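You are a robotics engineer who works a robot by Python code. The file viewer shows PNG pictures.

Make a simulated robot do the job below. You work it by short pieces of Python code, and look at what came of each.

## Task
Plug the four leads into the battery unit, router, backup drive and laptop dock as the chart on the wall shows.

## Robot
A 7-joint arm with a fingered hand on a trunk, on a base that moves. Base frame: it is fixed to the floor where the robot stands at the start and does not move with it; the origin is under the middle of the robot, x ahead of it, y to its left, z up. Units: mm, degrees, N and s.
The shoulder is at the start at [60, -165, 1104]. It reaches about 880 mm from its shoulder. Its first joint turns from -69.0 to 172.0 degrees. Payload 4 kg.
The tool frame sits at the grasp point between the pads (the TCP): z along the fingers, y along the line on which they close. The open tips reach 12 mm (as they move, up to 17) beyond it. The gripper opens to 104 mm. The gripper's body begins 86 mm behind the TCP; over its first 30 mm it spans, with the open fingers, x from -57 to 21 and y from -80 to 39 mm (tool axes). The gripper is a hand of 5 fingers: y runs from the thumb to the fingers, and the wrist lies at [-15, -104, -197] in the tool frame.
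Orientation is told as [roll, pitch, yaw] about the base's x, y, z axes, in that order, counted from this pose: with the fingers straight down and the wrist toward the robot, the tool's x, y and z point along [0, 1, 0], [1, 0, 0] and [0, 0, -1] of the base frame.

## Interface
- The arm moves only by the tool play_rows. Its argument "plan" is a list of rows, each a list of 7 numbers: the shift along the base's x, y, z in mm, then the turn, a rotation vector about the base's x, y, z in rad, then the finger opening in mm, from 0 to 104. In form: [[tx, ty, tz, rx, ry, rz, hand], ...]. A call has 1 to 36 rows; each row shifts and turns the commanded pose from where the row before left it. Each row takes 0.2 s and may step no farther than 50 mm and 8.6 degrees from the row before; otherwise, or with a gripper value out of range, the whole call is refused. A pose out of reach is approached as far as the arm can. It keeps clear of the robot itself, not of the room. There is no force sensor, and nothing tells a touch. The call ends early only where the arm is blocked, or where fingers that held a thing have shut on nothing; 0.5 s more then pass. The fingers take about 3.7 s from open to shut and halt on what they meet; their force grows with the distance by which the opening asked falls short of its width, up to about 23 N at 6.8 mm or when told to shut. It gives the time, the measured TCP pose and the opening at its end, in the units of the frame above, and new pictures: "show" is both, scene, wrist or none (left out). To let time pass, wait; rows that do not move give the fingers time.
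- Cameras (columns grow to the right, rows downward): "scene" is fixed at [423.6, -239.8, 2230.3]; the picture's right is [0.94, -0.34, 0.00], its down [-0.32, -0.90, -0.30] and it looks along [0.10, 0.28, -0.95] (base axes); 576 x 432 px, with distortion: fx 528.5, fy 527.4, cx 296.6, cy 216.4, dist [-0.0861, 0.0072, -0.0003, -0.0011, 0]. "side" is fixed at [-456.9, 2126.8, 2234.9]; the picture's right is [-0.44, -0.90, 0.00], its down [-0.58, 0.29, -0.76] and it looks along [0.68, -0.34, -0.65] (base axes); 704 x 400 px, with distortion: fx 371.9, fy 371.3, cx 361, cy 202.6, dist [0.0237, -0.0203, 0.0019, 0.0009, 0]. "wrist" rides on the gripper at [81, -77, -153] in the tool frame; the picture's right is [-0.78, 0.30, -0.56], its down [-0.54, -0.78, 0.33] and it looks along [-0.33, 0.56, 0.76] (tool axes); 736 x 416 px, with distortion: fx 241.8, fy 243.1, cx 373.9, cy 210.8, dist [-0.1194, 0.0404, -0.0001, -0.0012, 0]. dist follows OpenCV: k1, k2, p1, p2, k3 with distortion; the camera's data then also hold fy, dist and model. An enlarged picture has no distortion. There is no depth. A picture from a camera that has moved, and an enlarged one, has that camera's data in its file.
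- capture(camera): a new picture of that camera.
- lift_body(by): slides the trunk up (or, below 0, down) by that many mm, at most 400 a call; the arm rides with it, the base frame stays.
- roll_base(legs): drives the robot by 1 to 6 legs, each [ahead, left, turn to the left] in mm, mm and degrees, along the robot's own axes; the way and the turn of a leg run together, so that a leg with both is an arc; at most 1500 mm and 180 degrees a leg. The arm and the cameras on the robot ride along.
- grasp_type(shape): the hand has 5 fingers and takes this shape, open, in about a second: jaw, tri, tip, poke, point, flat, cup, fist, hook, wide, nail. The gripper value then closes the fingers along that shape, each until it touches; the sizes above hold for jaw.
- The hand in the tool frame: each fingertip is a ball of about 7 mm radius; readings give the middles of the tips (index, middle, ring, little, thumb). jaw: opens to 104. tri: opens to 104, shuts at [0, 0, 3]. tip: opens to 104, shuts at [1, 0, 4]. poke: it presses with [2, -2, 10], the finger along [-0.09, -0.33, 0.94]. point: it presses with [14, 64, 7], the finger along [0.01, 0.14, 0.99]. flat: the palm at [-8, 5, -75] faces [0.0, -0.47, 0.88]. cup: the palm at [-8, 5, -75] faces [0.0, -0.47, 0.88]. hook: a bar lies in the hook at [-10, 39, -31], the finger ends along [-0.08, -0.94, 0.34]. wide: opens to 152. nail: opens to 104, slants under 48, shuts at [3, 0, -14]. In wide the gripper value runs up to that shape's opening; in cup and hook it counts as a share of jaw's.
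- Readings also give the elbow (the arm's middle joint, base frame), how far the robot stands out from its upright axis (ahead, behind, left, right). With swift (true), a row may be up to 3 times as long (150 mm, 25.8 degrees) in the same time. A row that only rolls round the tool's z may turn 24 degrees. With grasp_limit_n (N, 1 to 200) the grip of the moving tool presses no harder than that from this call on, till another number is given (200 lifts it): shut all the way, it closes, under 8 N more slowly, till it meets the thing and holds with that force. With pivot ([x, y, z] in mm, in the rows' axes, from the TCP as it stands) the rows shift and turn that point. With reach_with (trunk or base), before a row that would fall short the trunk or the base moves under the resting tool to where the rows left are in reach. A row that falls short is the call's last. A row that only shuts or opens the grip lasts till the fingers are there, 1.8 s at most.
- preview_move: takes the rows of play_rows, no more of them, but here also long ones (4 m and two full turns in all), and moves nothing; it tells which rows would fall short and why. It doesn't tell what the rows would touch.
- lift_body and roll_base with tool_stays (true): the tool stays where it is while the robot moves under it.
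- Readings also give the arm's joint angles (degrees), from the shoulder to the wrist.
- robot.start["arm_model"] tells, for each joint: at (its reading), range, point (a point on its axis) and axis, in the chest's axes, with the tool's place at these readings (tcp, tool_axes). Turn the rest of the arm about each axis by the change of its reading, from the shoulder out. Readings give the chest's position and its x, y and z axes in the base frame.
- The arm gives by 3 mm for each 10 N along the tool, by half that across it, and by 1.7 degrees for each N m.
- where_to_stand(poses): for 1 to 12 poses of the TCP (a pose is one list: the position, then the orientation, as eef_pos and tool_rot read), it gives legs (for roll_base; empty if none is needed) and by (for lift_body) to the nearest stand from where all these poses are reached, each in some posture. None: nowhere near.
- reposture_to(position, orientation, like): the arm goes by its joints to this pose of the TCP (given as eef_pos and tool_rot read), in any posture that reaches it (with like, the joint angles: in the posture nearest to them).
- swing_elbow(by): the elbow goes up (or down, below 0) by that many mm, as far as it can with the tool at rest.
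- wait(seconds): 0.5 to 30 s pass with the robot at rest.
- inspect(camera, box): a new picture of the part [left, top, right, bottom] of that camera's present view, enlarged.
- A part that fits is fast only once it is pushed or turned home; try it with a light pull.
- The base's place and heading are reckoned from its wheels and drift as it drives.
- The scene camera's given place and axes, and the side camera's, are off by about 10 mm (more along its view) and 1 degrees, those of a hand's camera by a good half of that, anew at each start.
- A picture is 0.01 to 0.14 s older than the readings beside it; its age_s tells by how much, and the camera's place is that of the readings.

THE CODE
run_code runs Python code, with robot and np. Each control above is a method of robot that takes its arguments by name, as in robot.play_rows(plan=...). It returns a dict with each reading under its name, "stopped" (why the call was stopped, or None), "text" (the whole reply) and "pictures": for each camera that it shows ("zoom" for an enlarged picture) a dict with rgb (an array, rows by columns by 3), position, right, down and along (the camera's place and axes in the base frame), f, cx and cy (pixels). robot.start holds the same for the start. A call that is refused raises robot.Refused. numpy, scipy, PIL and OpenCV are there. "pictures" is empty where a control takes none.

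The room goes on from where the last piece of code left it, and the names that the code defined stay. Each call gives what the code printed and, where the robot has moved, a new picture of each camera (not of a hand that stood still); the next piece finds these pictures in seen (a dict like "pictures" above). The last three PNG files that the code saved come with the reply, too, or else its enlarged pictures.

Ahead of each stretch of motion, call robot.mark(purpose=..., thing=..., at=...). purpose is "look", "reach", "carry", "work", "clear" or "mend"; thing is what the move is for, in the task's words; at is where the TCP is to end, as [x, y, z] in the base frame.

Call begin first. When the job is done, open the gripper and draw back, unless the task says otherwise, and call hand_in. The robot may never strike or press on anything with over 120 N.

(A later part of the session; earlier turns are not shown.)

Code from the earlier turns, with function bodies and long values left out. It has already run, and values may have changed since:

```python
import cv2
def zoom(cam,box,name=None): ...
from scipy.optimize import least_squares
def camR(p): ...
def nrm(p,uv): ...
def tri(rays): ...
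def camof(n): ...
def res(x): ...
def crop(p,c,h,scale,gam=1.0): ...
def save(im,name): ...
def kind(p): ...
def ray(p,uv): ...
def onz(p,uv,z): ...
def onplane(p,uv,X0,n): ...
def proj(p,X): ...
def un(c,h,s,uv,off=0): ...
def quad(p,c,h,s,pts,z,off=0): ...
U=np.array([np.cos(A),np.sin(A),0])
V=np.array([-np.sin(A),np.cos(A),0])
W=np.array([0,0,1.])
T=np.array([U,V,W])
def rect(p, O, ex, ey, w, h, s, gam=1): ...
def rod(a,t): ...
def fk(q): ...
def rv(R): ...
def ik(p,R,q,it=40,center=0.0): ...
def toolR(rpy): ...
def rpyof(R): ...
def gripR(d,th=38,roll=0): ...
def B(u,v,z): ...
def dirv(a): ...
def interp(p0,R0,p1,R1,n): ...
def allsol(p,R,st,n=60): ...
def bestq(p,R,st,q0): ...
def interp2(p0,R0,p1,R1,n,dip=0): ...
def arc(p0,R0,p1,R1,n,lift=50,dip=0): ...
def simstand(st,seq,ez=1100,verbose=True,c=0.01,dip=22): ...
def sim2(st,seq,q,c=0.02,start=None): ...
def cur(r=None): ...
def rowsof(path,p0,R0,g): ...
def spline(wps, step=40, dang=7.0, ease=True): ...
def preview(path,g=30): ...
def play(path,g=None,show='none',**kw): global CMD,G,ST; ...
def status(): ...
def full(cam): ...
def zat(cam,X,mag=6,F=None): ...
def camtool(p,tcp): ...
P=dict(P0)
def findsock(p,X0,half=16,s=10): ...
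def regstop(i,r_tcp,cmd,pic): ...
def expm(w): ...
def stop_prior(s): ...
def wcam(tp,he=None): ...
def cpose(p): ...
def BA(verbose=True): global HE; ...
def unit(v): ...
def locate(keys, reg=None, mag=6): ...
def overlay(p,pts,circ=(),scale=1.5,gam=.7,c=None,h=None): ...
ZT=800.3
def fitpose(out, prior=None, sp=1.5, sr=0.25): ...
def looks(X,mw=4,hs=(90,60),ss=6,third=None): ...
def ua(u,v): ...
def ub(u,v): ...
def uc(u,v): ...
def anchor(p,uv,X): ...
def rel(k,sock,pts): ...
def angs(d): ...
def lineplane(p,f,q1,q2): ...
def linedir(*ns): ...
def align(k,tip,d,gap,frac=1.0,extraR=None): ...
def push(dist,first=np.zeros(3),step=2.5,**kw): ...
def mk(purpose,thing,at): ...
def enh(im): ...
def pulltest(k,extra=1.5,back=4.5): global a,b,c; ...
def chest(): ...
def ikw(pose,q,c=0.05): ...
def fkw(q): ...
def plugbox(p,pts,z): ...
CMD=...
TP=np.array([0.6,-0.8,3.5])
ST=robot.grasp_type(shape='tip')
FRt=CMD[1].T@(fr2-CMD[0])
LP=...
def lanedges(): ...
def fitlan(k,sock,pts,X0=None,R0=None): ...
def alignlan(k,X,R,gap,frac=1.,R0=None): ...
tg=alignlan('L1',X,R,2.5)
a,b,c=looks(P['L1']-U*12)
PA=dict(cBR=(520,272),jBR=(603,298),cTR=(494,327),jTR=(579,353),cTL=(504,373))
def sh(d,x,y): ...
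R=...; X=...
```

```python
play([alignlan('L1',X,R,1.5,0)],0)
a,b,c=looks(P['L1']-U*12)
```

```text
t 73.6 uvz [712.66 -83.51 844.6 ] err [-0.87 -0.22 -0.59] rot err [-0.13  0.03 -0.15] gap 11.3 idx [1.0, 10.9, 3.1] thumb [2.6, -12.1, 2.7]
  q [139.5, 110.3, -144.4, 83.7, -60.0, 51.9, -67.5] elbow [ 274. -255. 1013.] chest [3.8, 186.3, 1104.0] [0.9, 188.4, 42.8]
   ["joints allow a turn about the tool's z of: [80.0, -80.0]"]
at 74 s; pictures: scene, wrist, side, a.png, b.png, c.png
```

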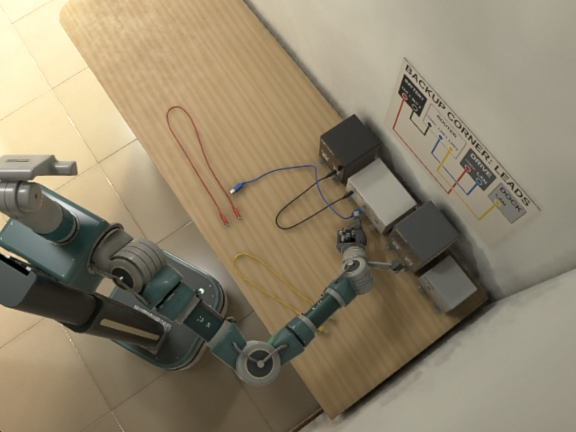

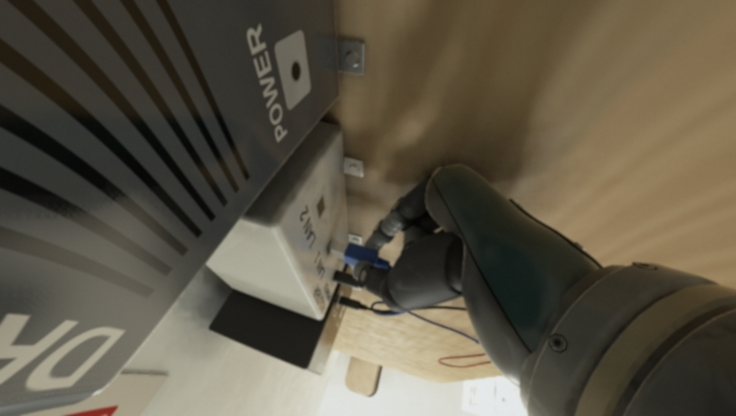

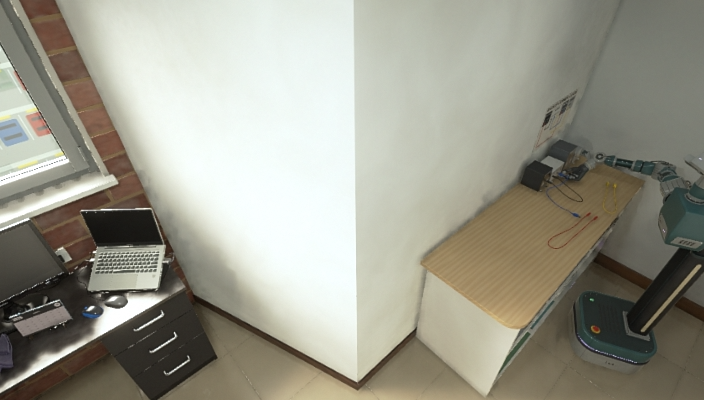

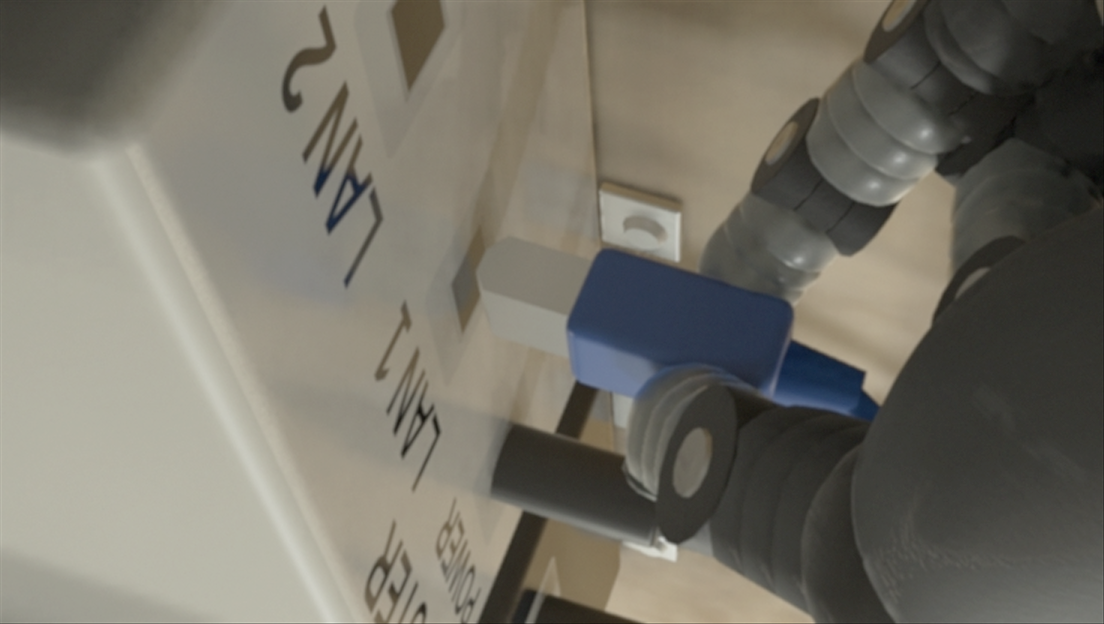

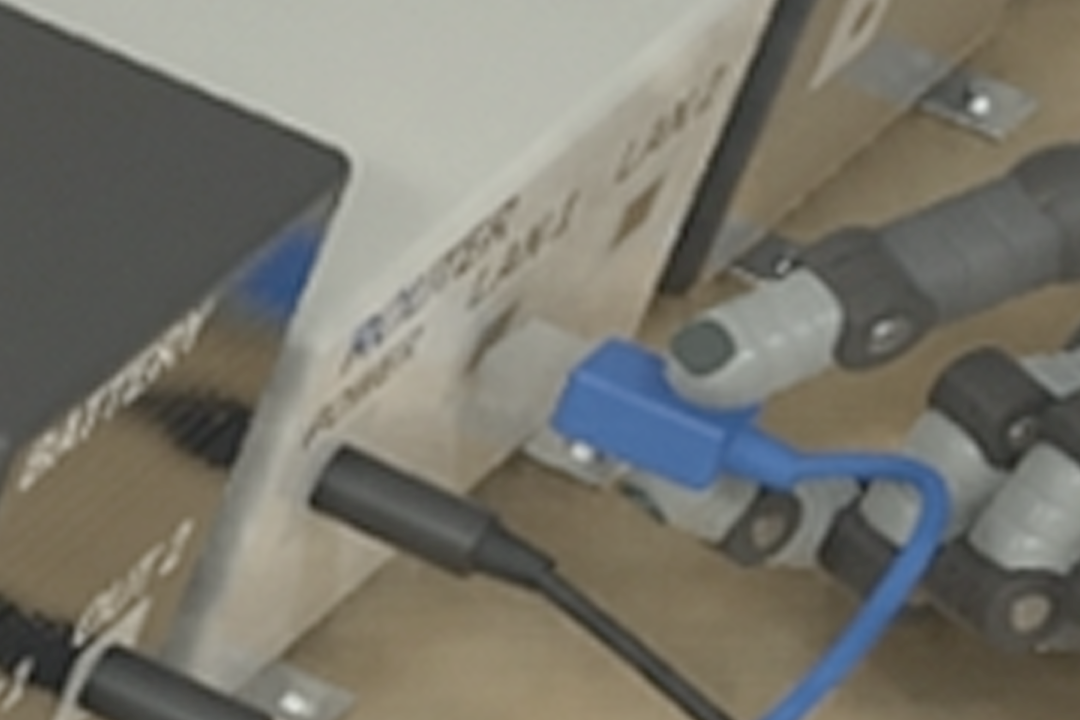

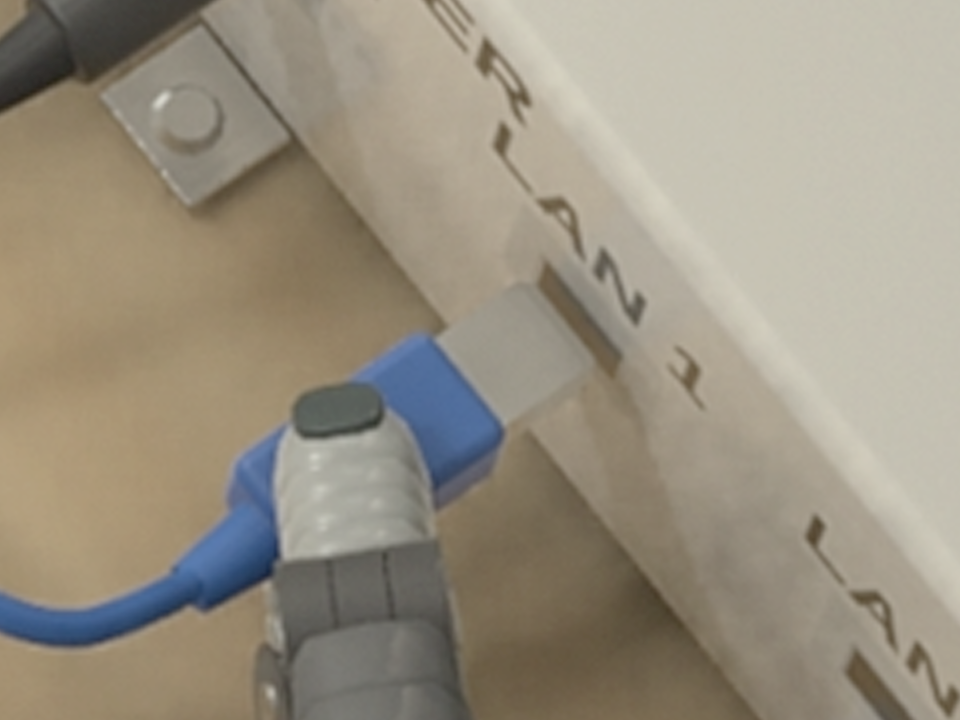

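```python
X,R=fitlan('L1',dict(a=(471,280),c=(580,320),b=(493,338)),dict(a=sh(PA,-11.5,-35.5),c=sh(dict(cTL=(531,308),cTR=(592,402),jTL=(446,363),jTR=(510,455),end=(196,614)),-9,-25.5)))
off=P['L1']-(X+R[:,0]*13.4);off-=U*(off@U);assert np.linalg.norm(off)<1
mk('work','blue lead',CMD[0]+U*21)
push(21,off,step=2.3)
a,b,c=looks(P['L1']-U*15)
```

```text
anchor a [-0.57 -0.01 -0.38]
anchor c [-0.12 -0.   -0.03]
anchor b [0.59 0.15 0.01]
cost 8.7 front [734.42 -78.7  844.17] rot(uvw) [ 0.22 -0.65 -0.57]
tip rel [-1.42  0.14 -0.2 ]
t 76.1 uvz [726.46 -85.88 843.7 ] err [-8.07 -2.45 -1.69] rot err [0.01 0.37 0.14] gap 10.4 idx [1.0, 10.9, 3.1] thumb [-0.9, -10.3, 2.0]
  q [129.2, 100.8, -145.6, 78.7, -42.4, 46.1, -77.2] elbow [ 302. -255. 1059.] chest [0.7, 184.8, 1103.7] [0.6, 188.3, 42.8]
   ["joints allow a turn about the tool's z of: [70.0, -40.0]"]
at 76 s; pictures: scene, wrist, side, a.png, b.png, c.png
```

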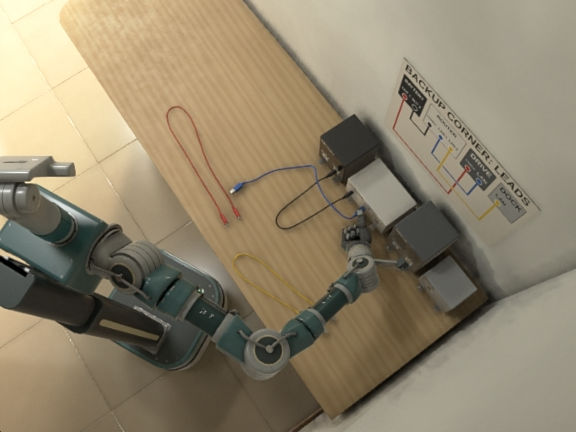

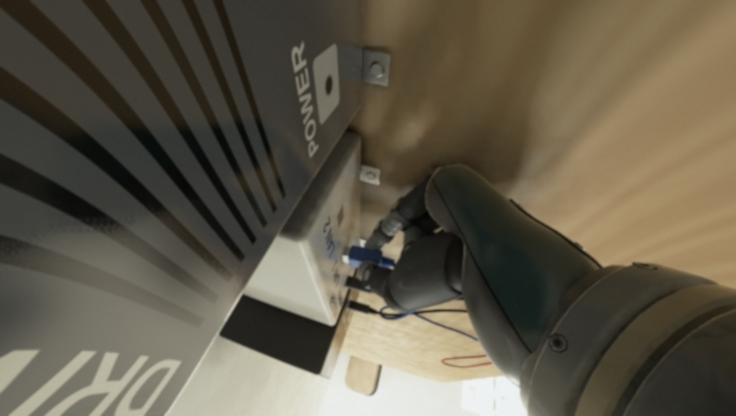

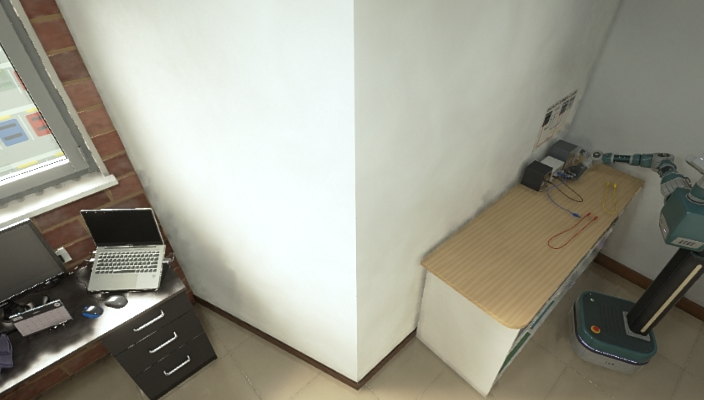

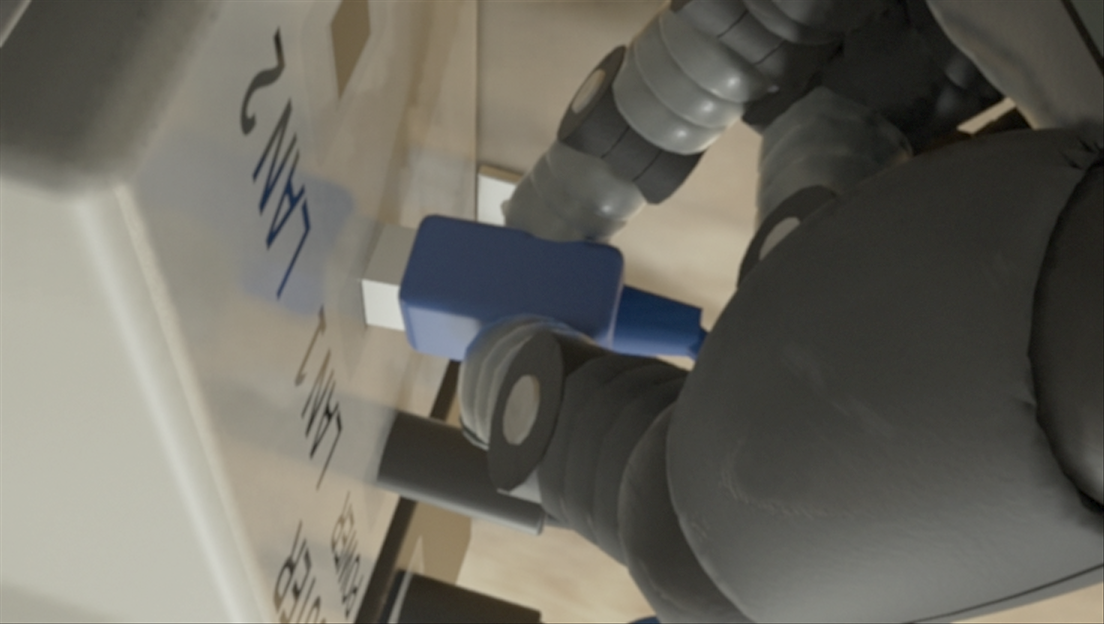

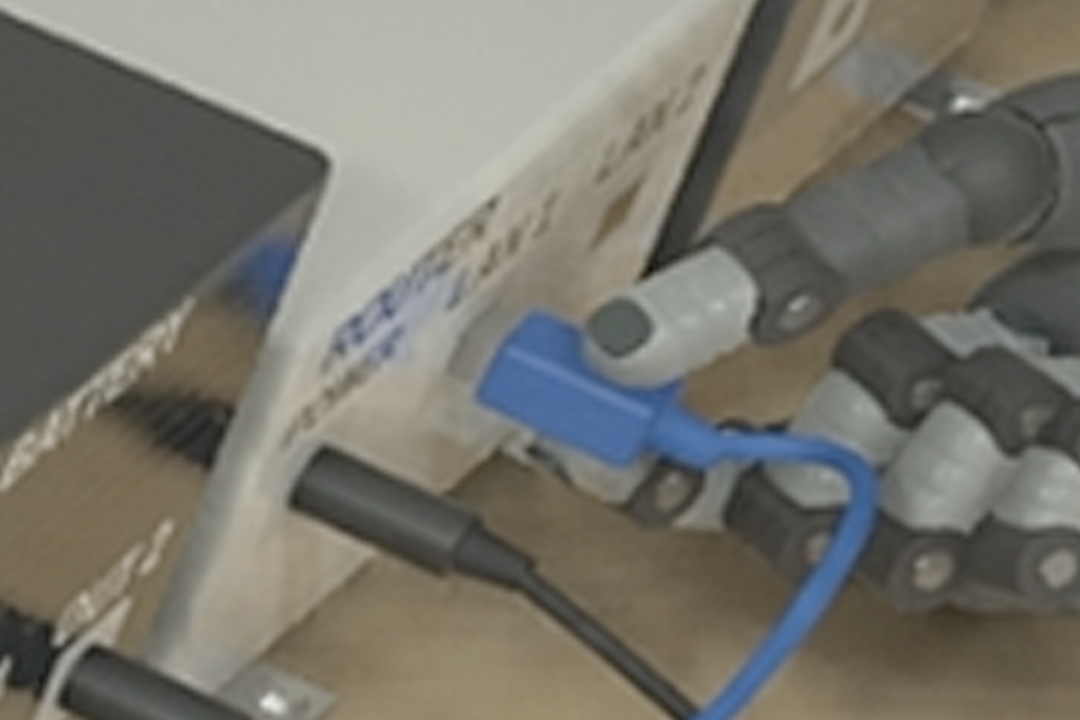

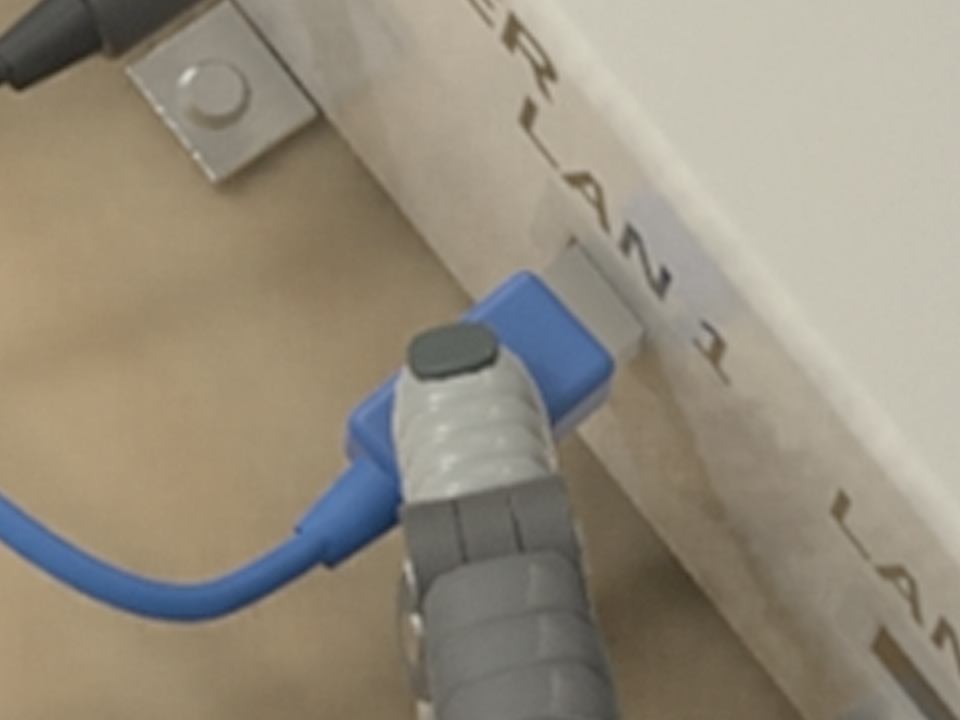

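```python
LP['m']=(5.,0,0)
m=rel('L1',dict(a=(375,273),c=(606,296)),dict(end=dict(a=(699,331),c=(312,548))))
print(angs(P['L1']-m['end']))
```

```text
anchor a [-7.51  0.54 -2.61]
anchor c [0.02 0.2  0.05]
end [-40.08  -3.15  -3.32] res [0.13 0.51]
[4.49 4.72]
at 76 s; pictures: none, as the robot has not moved
```

```python
p0,R0=CMD;o=V*2.2+W*2.2
play([(p0+o/2,R0),(p0+o,R0),(p0+o+U*2,R0),(p0+o+U*4,R0)],0)
a,b,c=looks(P['L1']-U*15)
```

```text
t 77.2 uvz [729.35 -86.01 844.5 ] err [-9.18 -4.79 -3.09] rot err [-0.16  0.52  0.24] gap 10.7 idx [1.0, 10.9, 3.1] thumb [-2.6, -10.5, 0.6]
  q [120.6, 98.1, -140.3, 78.4, -37.4, 44.4, -79.5] elbow [ 310. -253. 1072.] chest [0.8, 184.0, 1103.1] [0.8, 188.3, 42.8]
   ["joints allow a turn about the tool's z of: [70.0, -40.0]"]
at 77 s; pictures: scene, wrist, side, a.png, b.png, c.png
```

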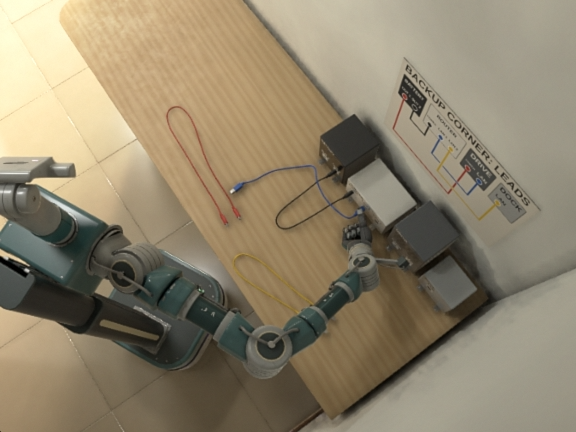

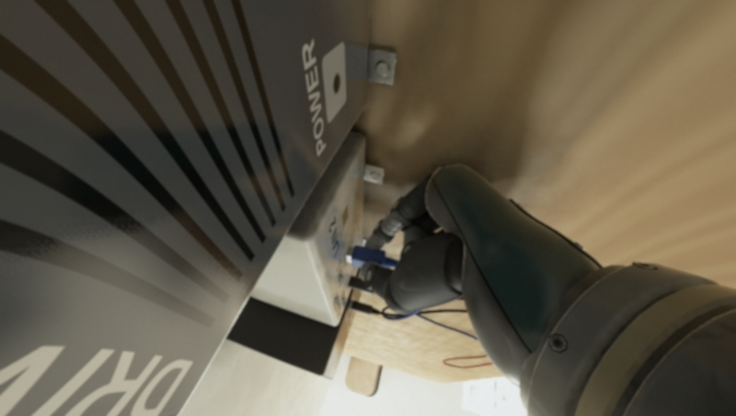

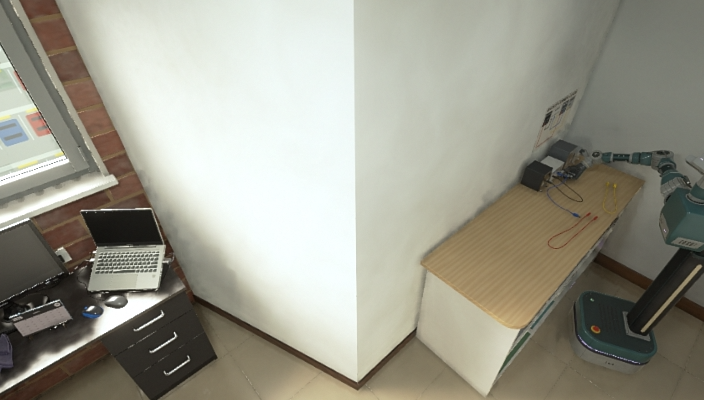

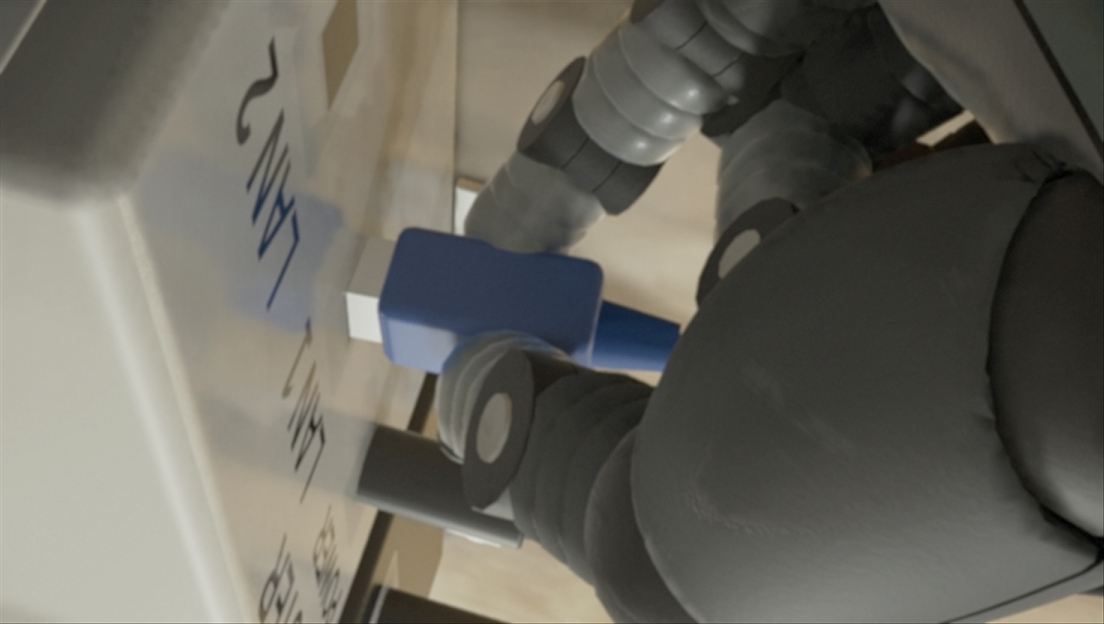

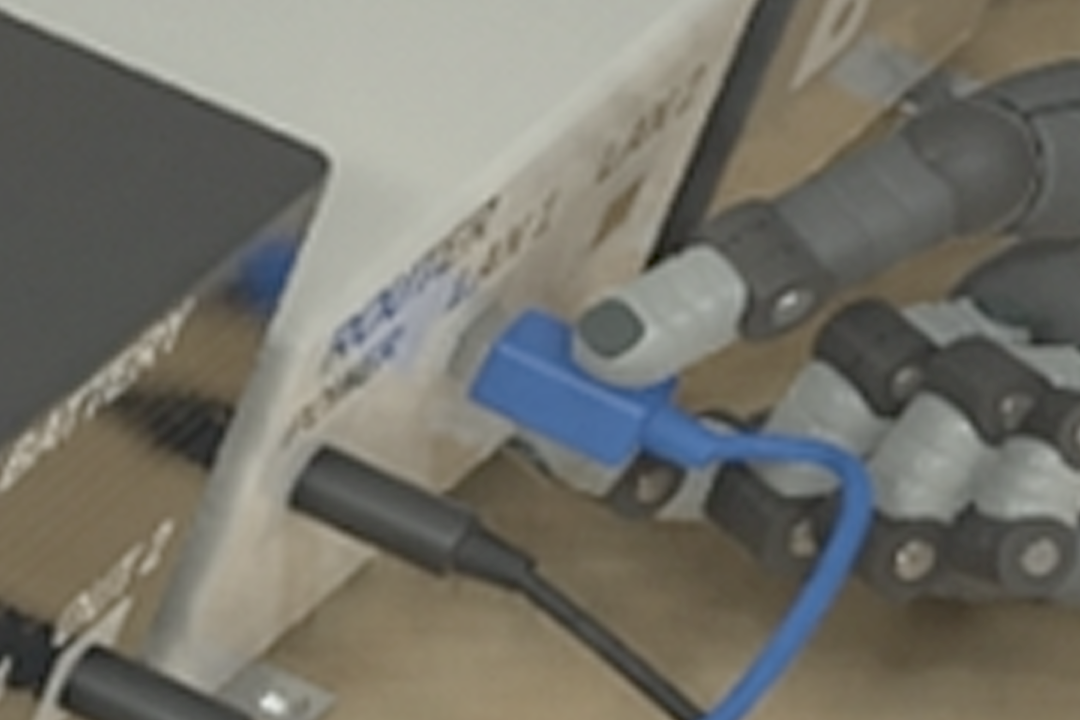

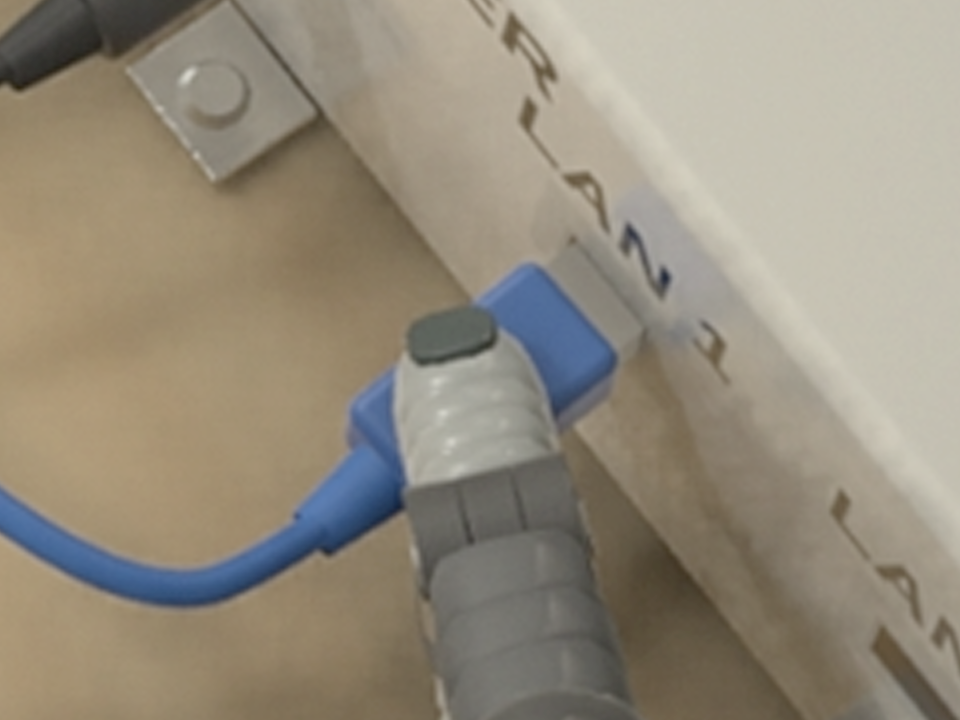

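```python
m=rel('L1',dict(a=(358,287),c=(606,296)),dict(end=dict(a=(676,348),c=(310,533))))
print(angs(P['L1']-m['end']))
X,R=fitlan('L1',dict(a=(358,287),c=(606,296),b=(473,338)),dict(a=dict(jBR=(396,241),jTR=(380,297),end=(676,348)),c=dict(jTL=(547,268),jTR=(616,354),end=(310,533)),b=dict(end=(714,450))))
```

```text
anchor a [-8.39 -0.41 -4.71]
anchor c [0.02 0.2  0.05]
end [-39.14  -1.69  -3.41] res [0.15 0.6 ]
[2.48 4.97]
anchor a [-8.39 -0.41 -4.71]
anchor c [0.02 0.2  0.05]
anchor b [ 0.64  0.17 -0.01]
cost 1.3 front [745.01 -79.21 844.7 ] rot(uvw) [ 6.48 -5.55  2.92]
tip rel [9.09 0.37 1.51]
at 77 s; pictures: a.png
```

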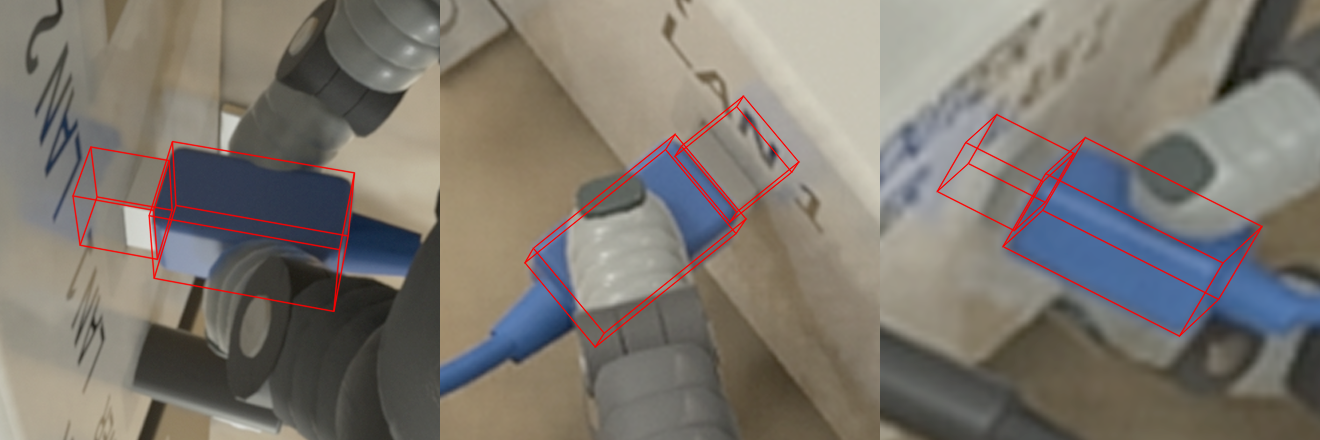

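```python
p0,R0=CMD;o=V*1.5+W*4
play([(p0+o/3,R0),(p0+o*2/3,R0),(p0+o,R0)],0)
a,b,c=looks(P['L1']-U*15)
```

```text
t 78.1 uvz [732.06 -83.59 847.  ] err [-6.47 -3.86 -4.59] rot err [-0.32  0.73 -0.07] gap 10.7 idx [0.9, 12.2, 4.0] thumb [-3.2, -8.1, 1.3]
  q [116.7, 97.8, -136.6, 78.8, -37.1, 44.1, -79.0] elbow [ 313. -255. 1077.] chest [2.8, 185.0, 1104.1] [1.0, 188.5, 42.9]
   ["joints allow a turn about the tool's z of: [70.0, -50.0]"]
at 78 s; pictures: scene, wrist, side, a.png, b.png, c.png
```

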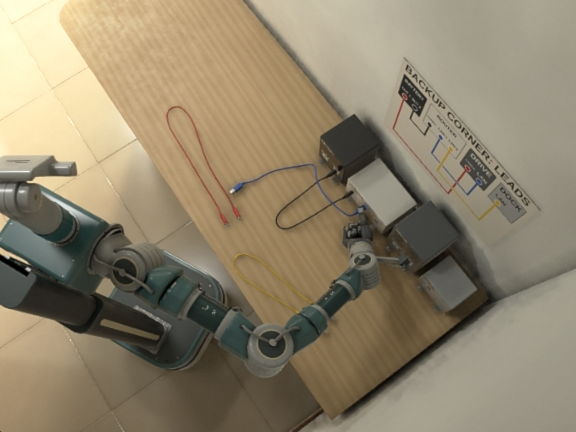

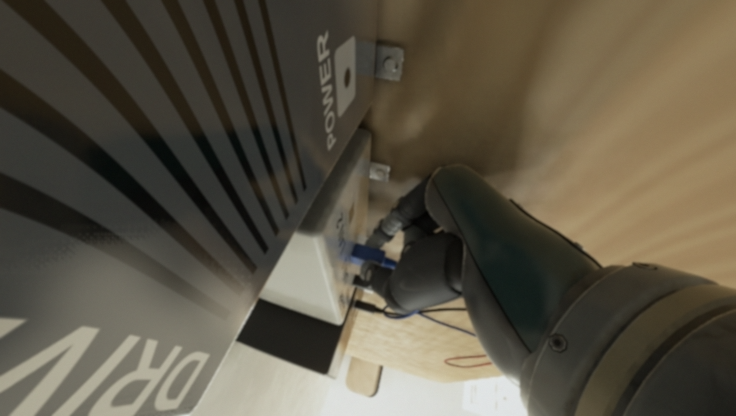

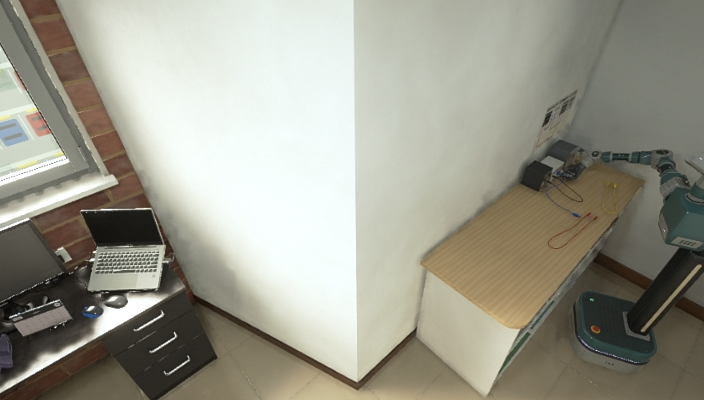

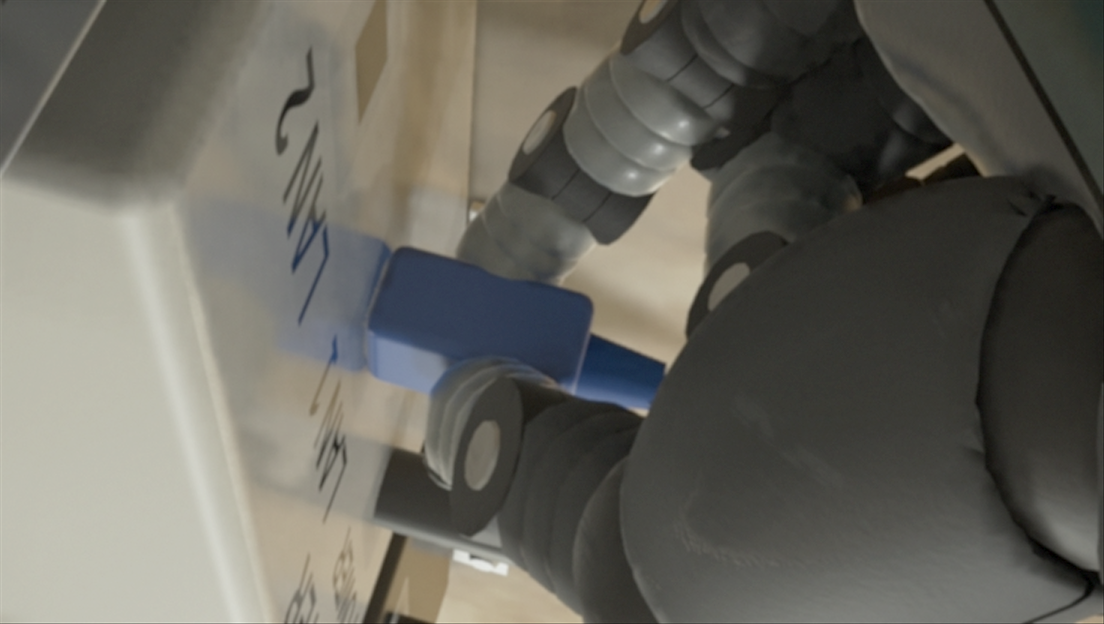

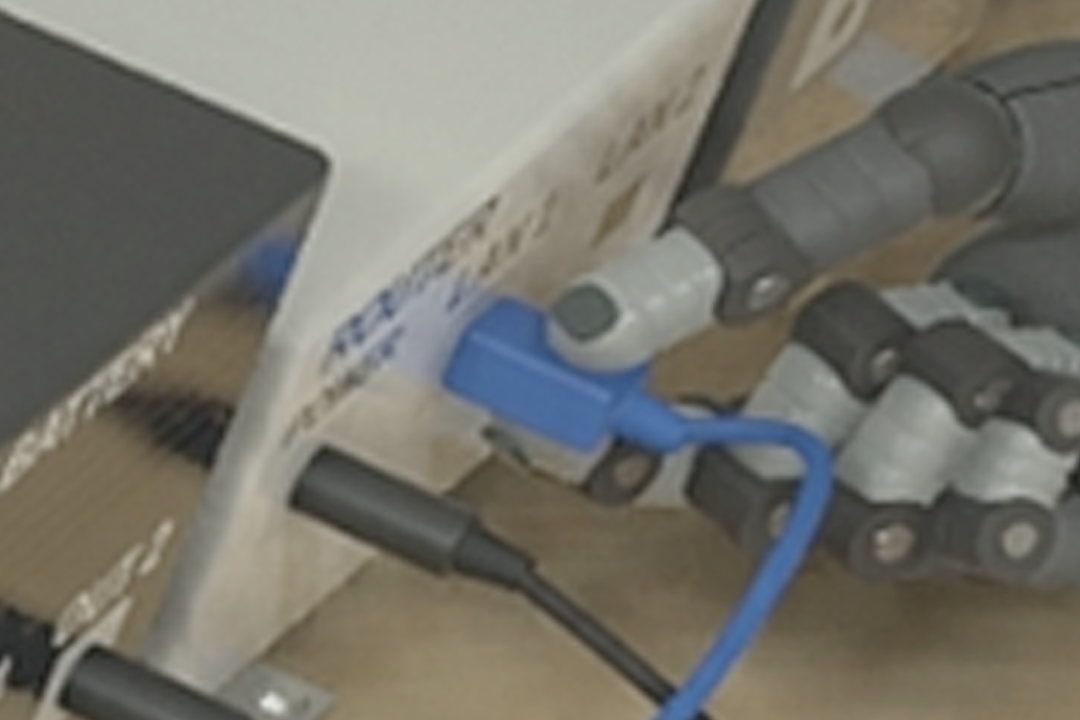

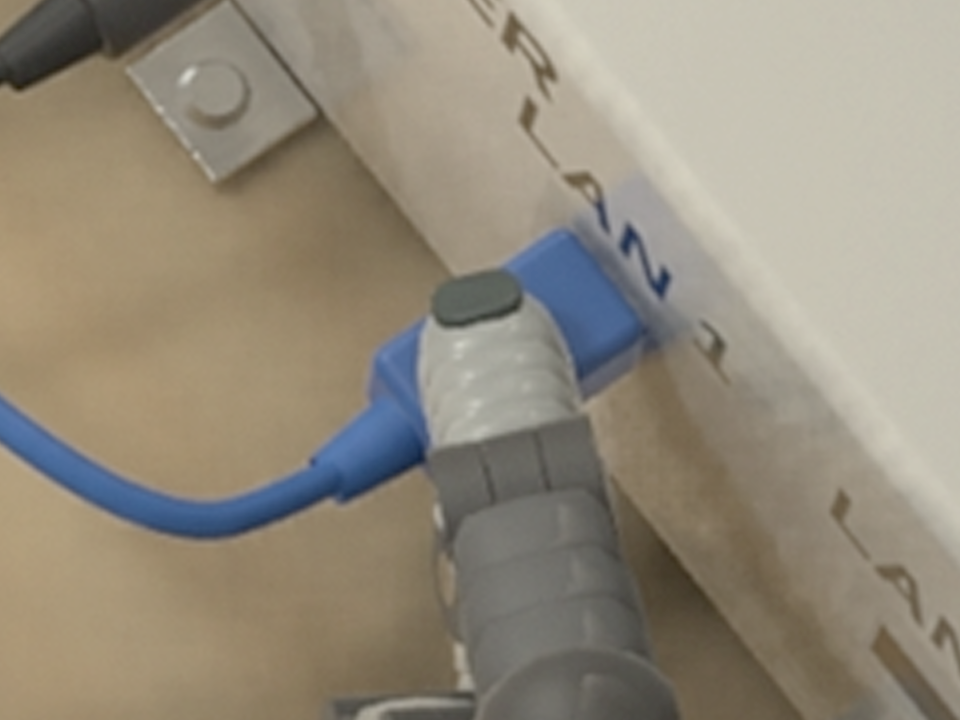

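```python
def pulltest(k,extra=1.5,back=4.5,lat=np.zeros(3)):
    global a,b,c
    p0,R0=CMD
    play(([(p0+U*extra,R0)]*2 if extra else [])+[(p0+(lat-U*back)/2,R0),(p0+lat-U*back,R0)],0)
    b0=zat('side',P[k]-U*15);c0=zat('scene',P[k]-U*15)
    p0,R0=CMD
    play([(p0,R0),(p0,R0),(p0-U*2,R0),(p0-U*4,R0)],0,grasp_limit_n=4)
    a,b,c=looks(P[k]-U*15)
    save(np.hstack([crop(x,(352,203),(45,35),6,.7) for x in (b0,b)]),'b.png')
    save(np.hstack([crop(x,(295,215),(67,50),4,.7) for x in (c0,c)]),'c.png')
pulltest('L1',1.0,6,-V*2.8-W*4.5)
```

```text
t 79.4 uvz [731.38 -84.12 846.4 ] err [-1.15 -1.59 -0.69] rot err [-0.12  0.15 -0.25] gap 10.6 idx [0.9, 10.8, 3.4] thumb [-1.7, -10.2, 0.8]
  q [108.9, 97.3, -130.7, 79.3, -34.1, 42.5, -81.2] elbow [ 312. -255. 1083.] chest [4.3, 186.2, 1103.1] [1.0, 188.5, 42.9]
   ["joints allow a turn about the tool's z of: [70.0, -50.0]"]
t 80.7 uvz [728.65 -83.82 845.4 ] err [ 0.12 -1.29 -1.69] rot err [-0.13  0.01 -0.25] gap 10.9 idx [0.5, 12.9, 3.9] thumb [-2.3, -12.2, 1.4]
  q [103.5, 97.5, -126.0, 80.4, -33.1, 41.7, -81.8] elbow [ 310. -254. 1084.] chest [4.2, 185.9, 1103.6] [0.9, 188.4, 42.8]
   ["joints allow a turn about the tool's z of: [70.0, -50.0]"]
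at 81 s; pictures: scene, wrist, side, a.png, b.png, c.png
```

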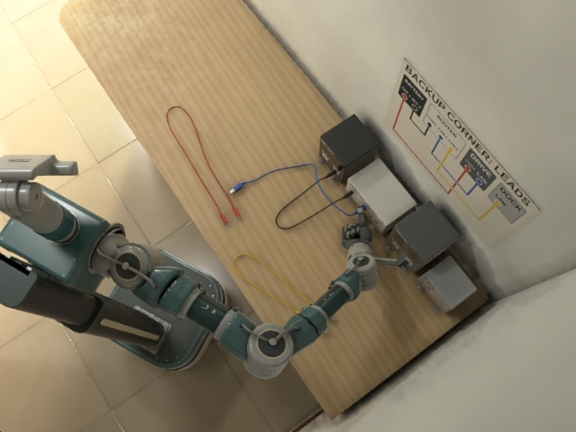

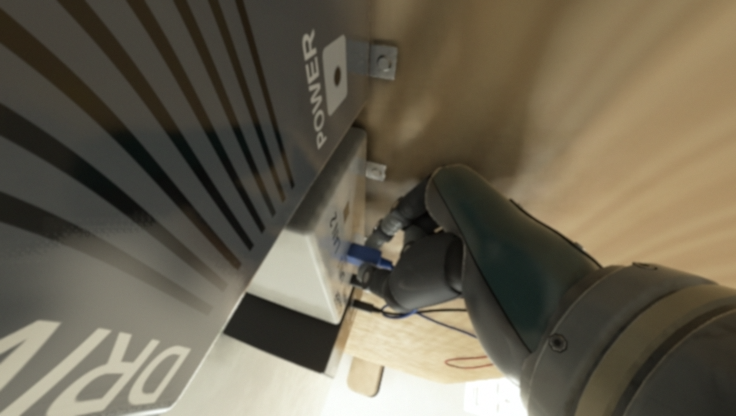

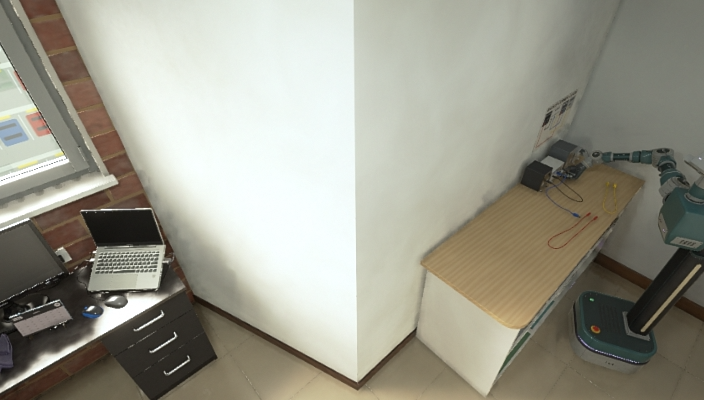

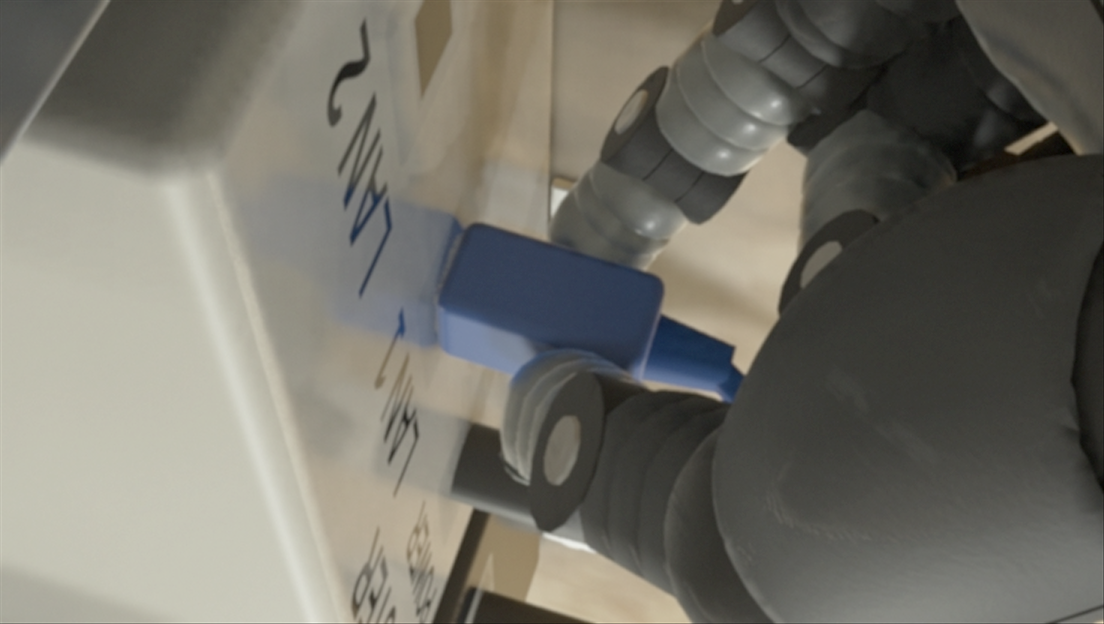

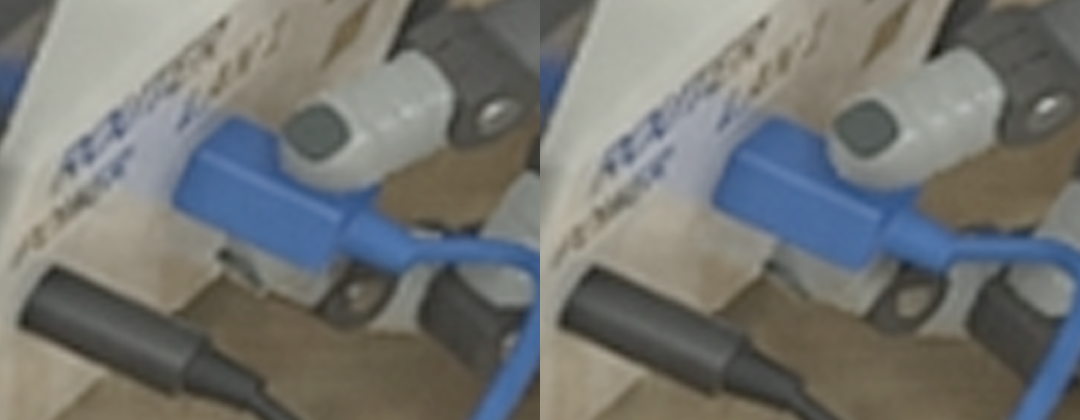

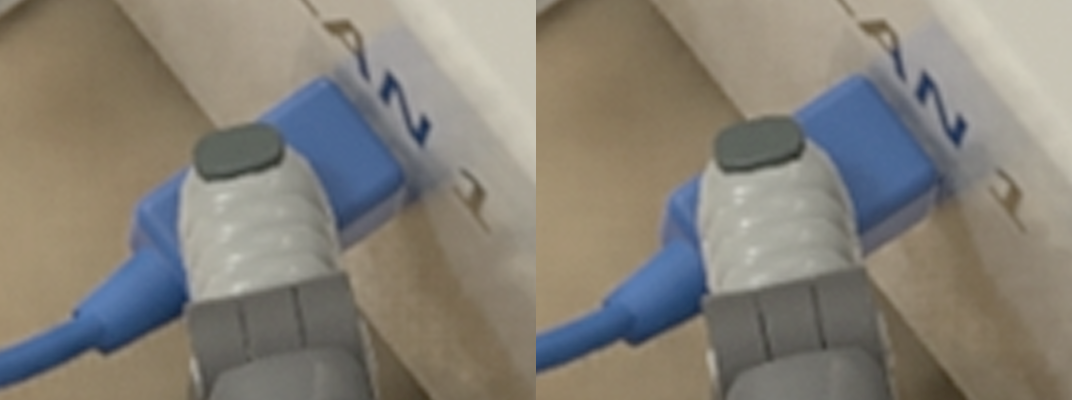

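```python
X=onz(seen['scene'],(238,187),ZT+7);print(T@X)
c=zat('scene',X);b=zat('side',X)
save(crop(b,(352,198),(90,60),6,.7),'b.png');save(crop(c,(288,217),(120,90),4,.7),'c.png')
ps=zoom('side',[520,160,630,226]);pc=zoom('scene',[215,140,375,260])
save(np.hstack([cv2.copyMakeBorder(ps['rgb'],0,38,0,0,0),pc['rgb']]),'a.png')
```

```text
[501.47 190.07 807.3 ]
at 81 s; pictures: b.png, c.png, a.png
```

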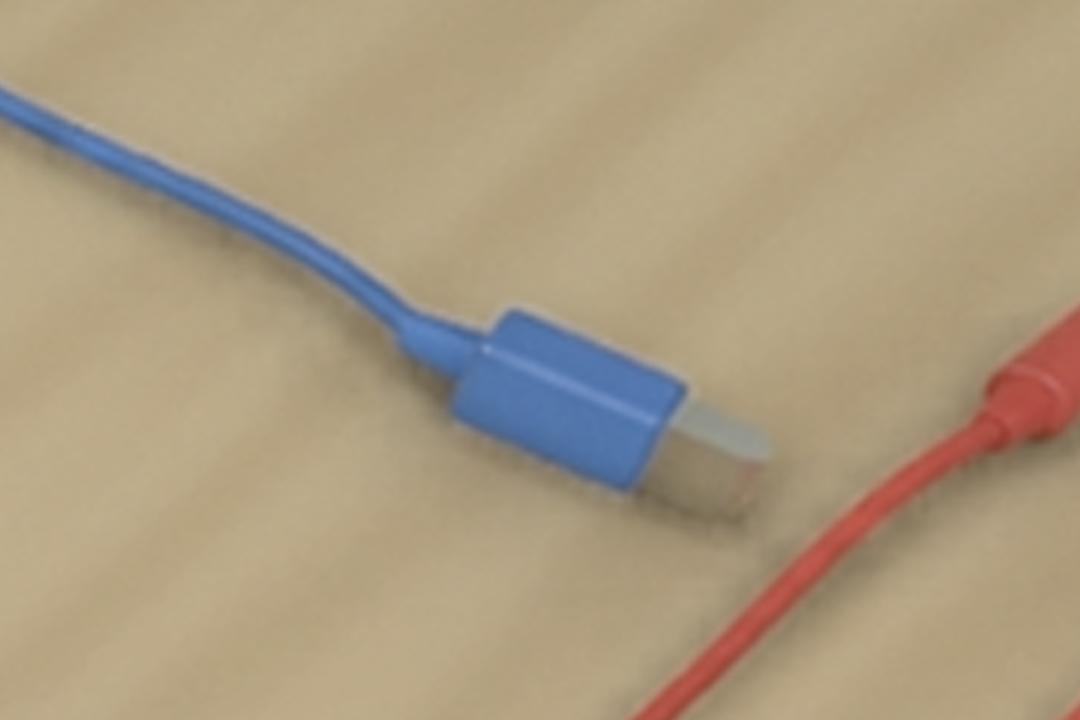

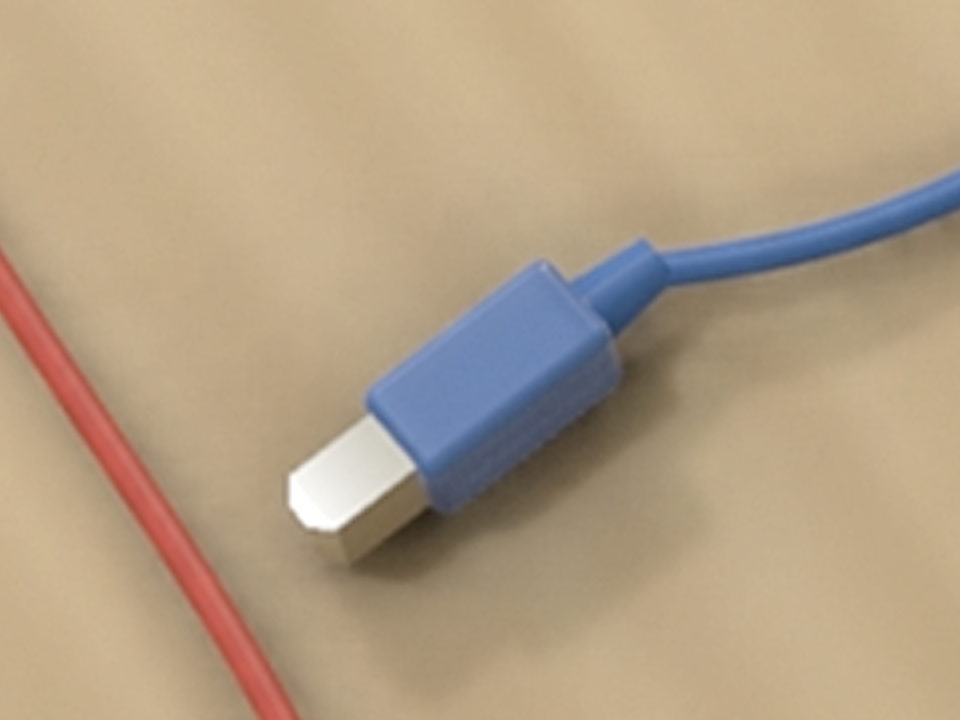

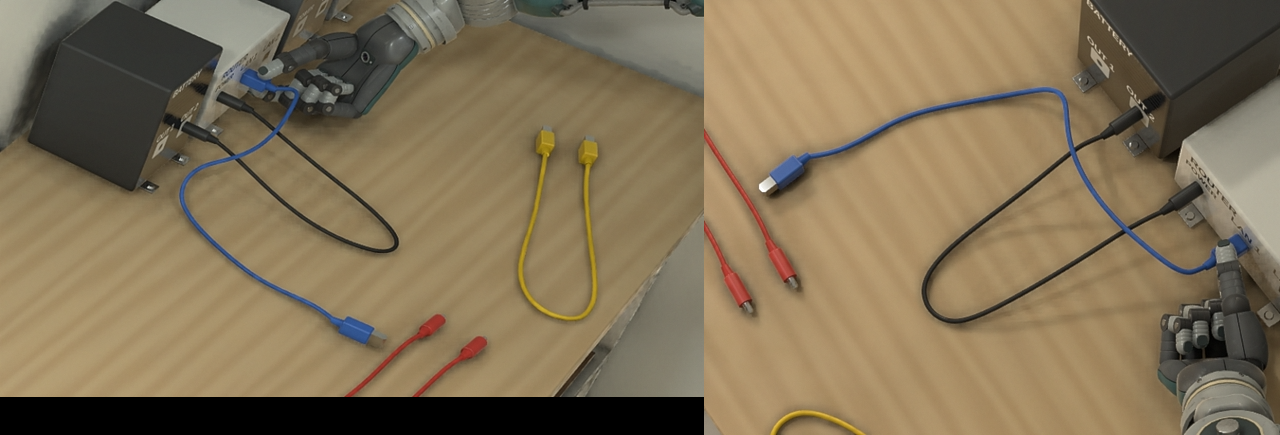

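```python
j1=onz(c,uc(371,413),ZT+13.4);j2=onz(c,uc(416,467),ZT+13.4);t1=onz(c,uc(291,474),ZT+13.4);t2=onz(c,uc(335,530),ZT+13.4);e_=onz(c,uc(655,257),ZT+7.5)
fr=(j1+j2)/2;print(T@fr,angs(t1+t2-j1-j2),angs(((t1+t2)/2-e_)*[1,1,0]),T@onz(b,ub(681,408),ZT+13.4))
d=unit(((t1+t2)/2-e_)*[1,1,0]);gp=fr-17*d;gp[2]=ZT+9.3
Rg=gripR(d,35,-3);pg=(gp-Rg@TP,Rg);hov=(pg[0]+W*28,Rg)
print(ikw(pg,[85,50,-110,75,-30,80,130],.2))
p0,R0=CMD
out=[(p0-V*10-U*4,R0),(p0-V*26-U*14+W*3,R0)]
path=out+spline([out[-1],(p0-V*40-U*45+W*45,R0),(B(610,-30,935),gripR(dirv(-55),33,38)),(B(540,110,915),gripR(dirv(-120),30,5)),(hov[0]+W*18,gripR(dirv(-170),34,-2)),hov],40,8)
print(len(path));preview(path+[pg])
Rv=gripR(U,35,87);tgt=(P['DL']-U*20+W*3-Rv@FRt,Rv)
path2=spline([pg,(pg[0]+W*50,Rg),(B(500,60,900),gripR(dirv(-125),32,5)),(B(570,-150,900),gripR(dirv(-60),35,35)),(B(680,-270,875),gripR(dirv(-5),35,83)),tgt],40,8)
preview(path+path2+[(tgt[0]+U*28,Rv)])
print(ikw((tgt[0]+U*28,Rv),ST['joint angles']))
```

```text
[487.66 188.32 813.7 ] [-175.67    0.  ] [-175.08    0.  ] [486.83 190.1  813.7 ]
(array([  81.93,   65.36, -103.77,   93.33,  -39.14,   65.93,  128.99]), np.float64(8.166202677626246e-05))
30
every row is in reach
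every row is in reach
(array([  74.05,   78.84, -136.78,   21.51,   21.12,   80.5 , -113.29]), np.float64(0.00012823387707971225))
at 81 s; pictures: scene, wrist, side
```

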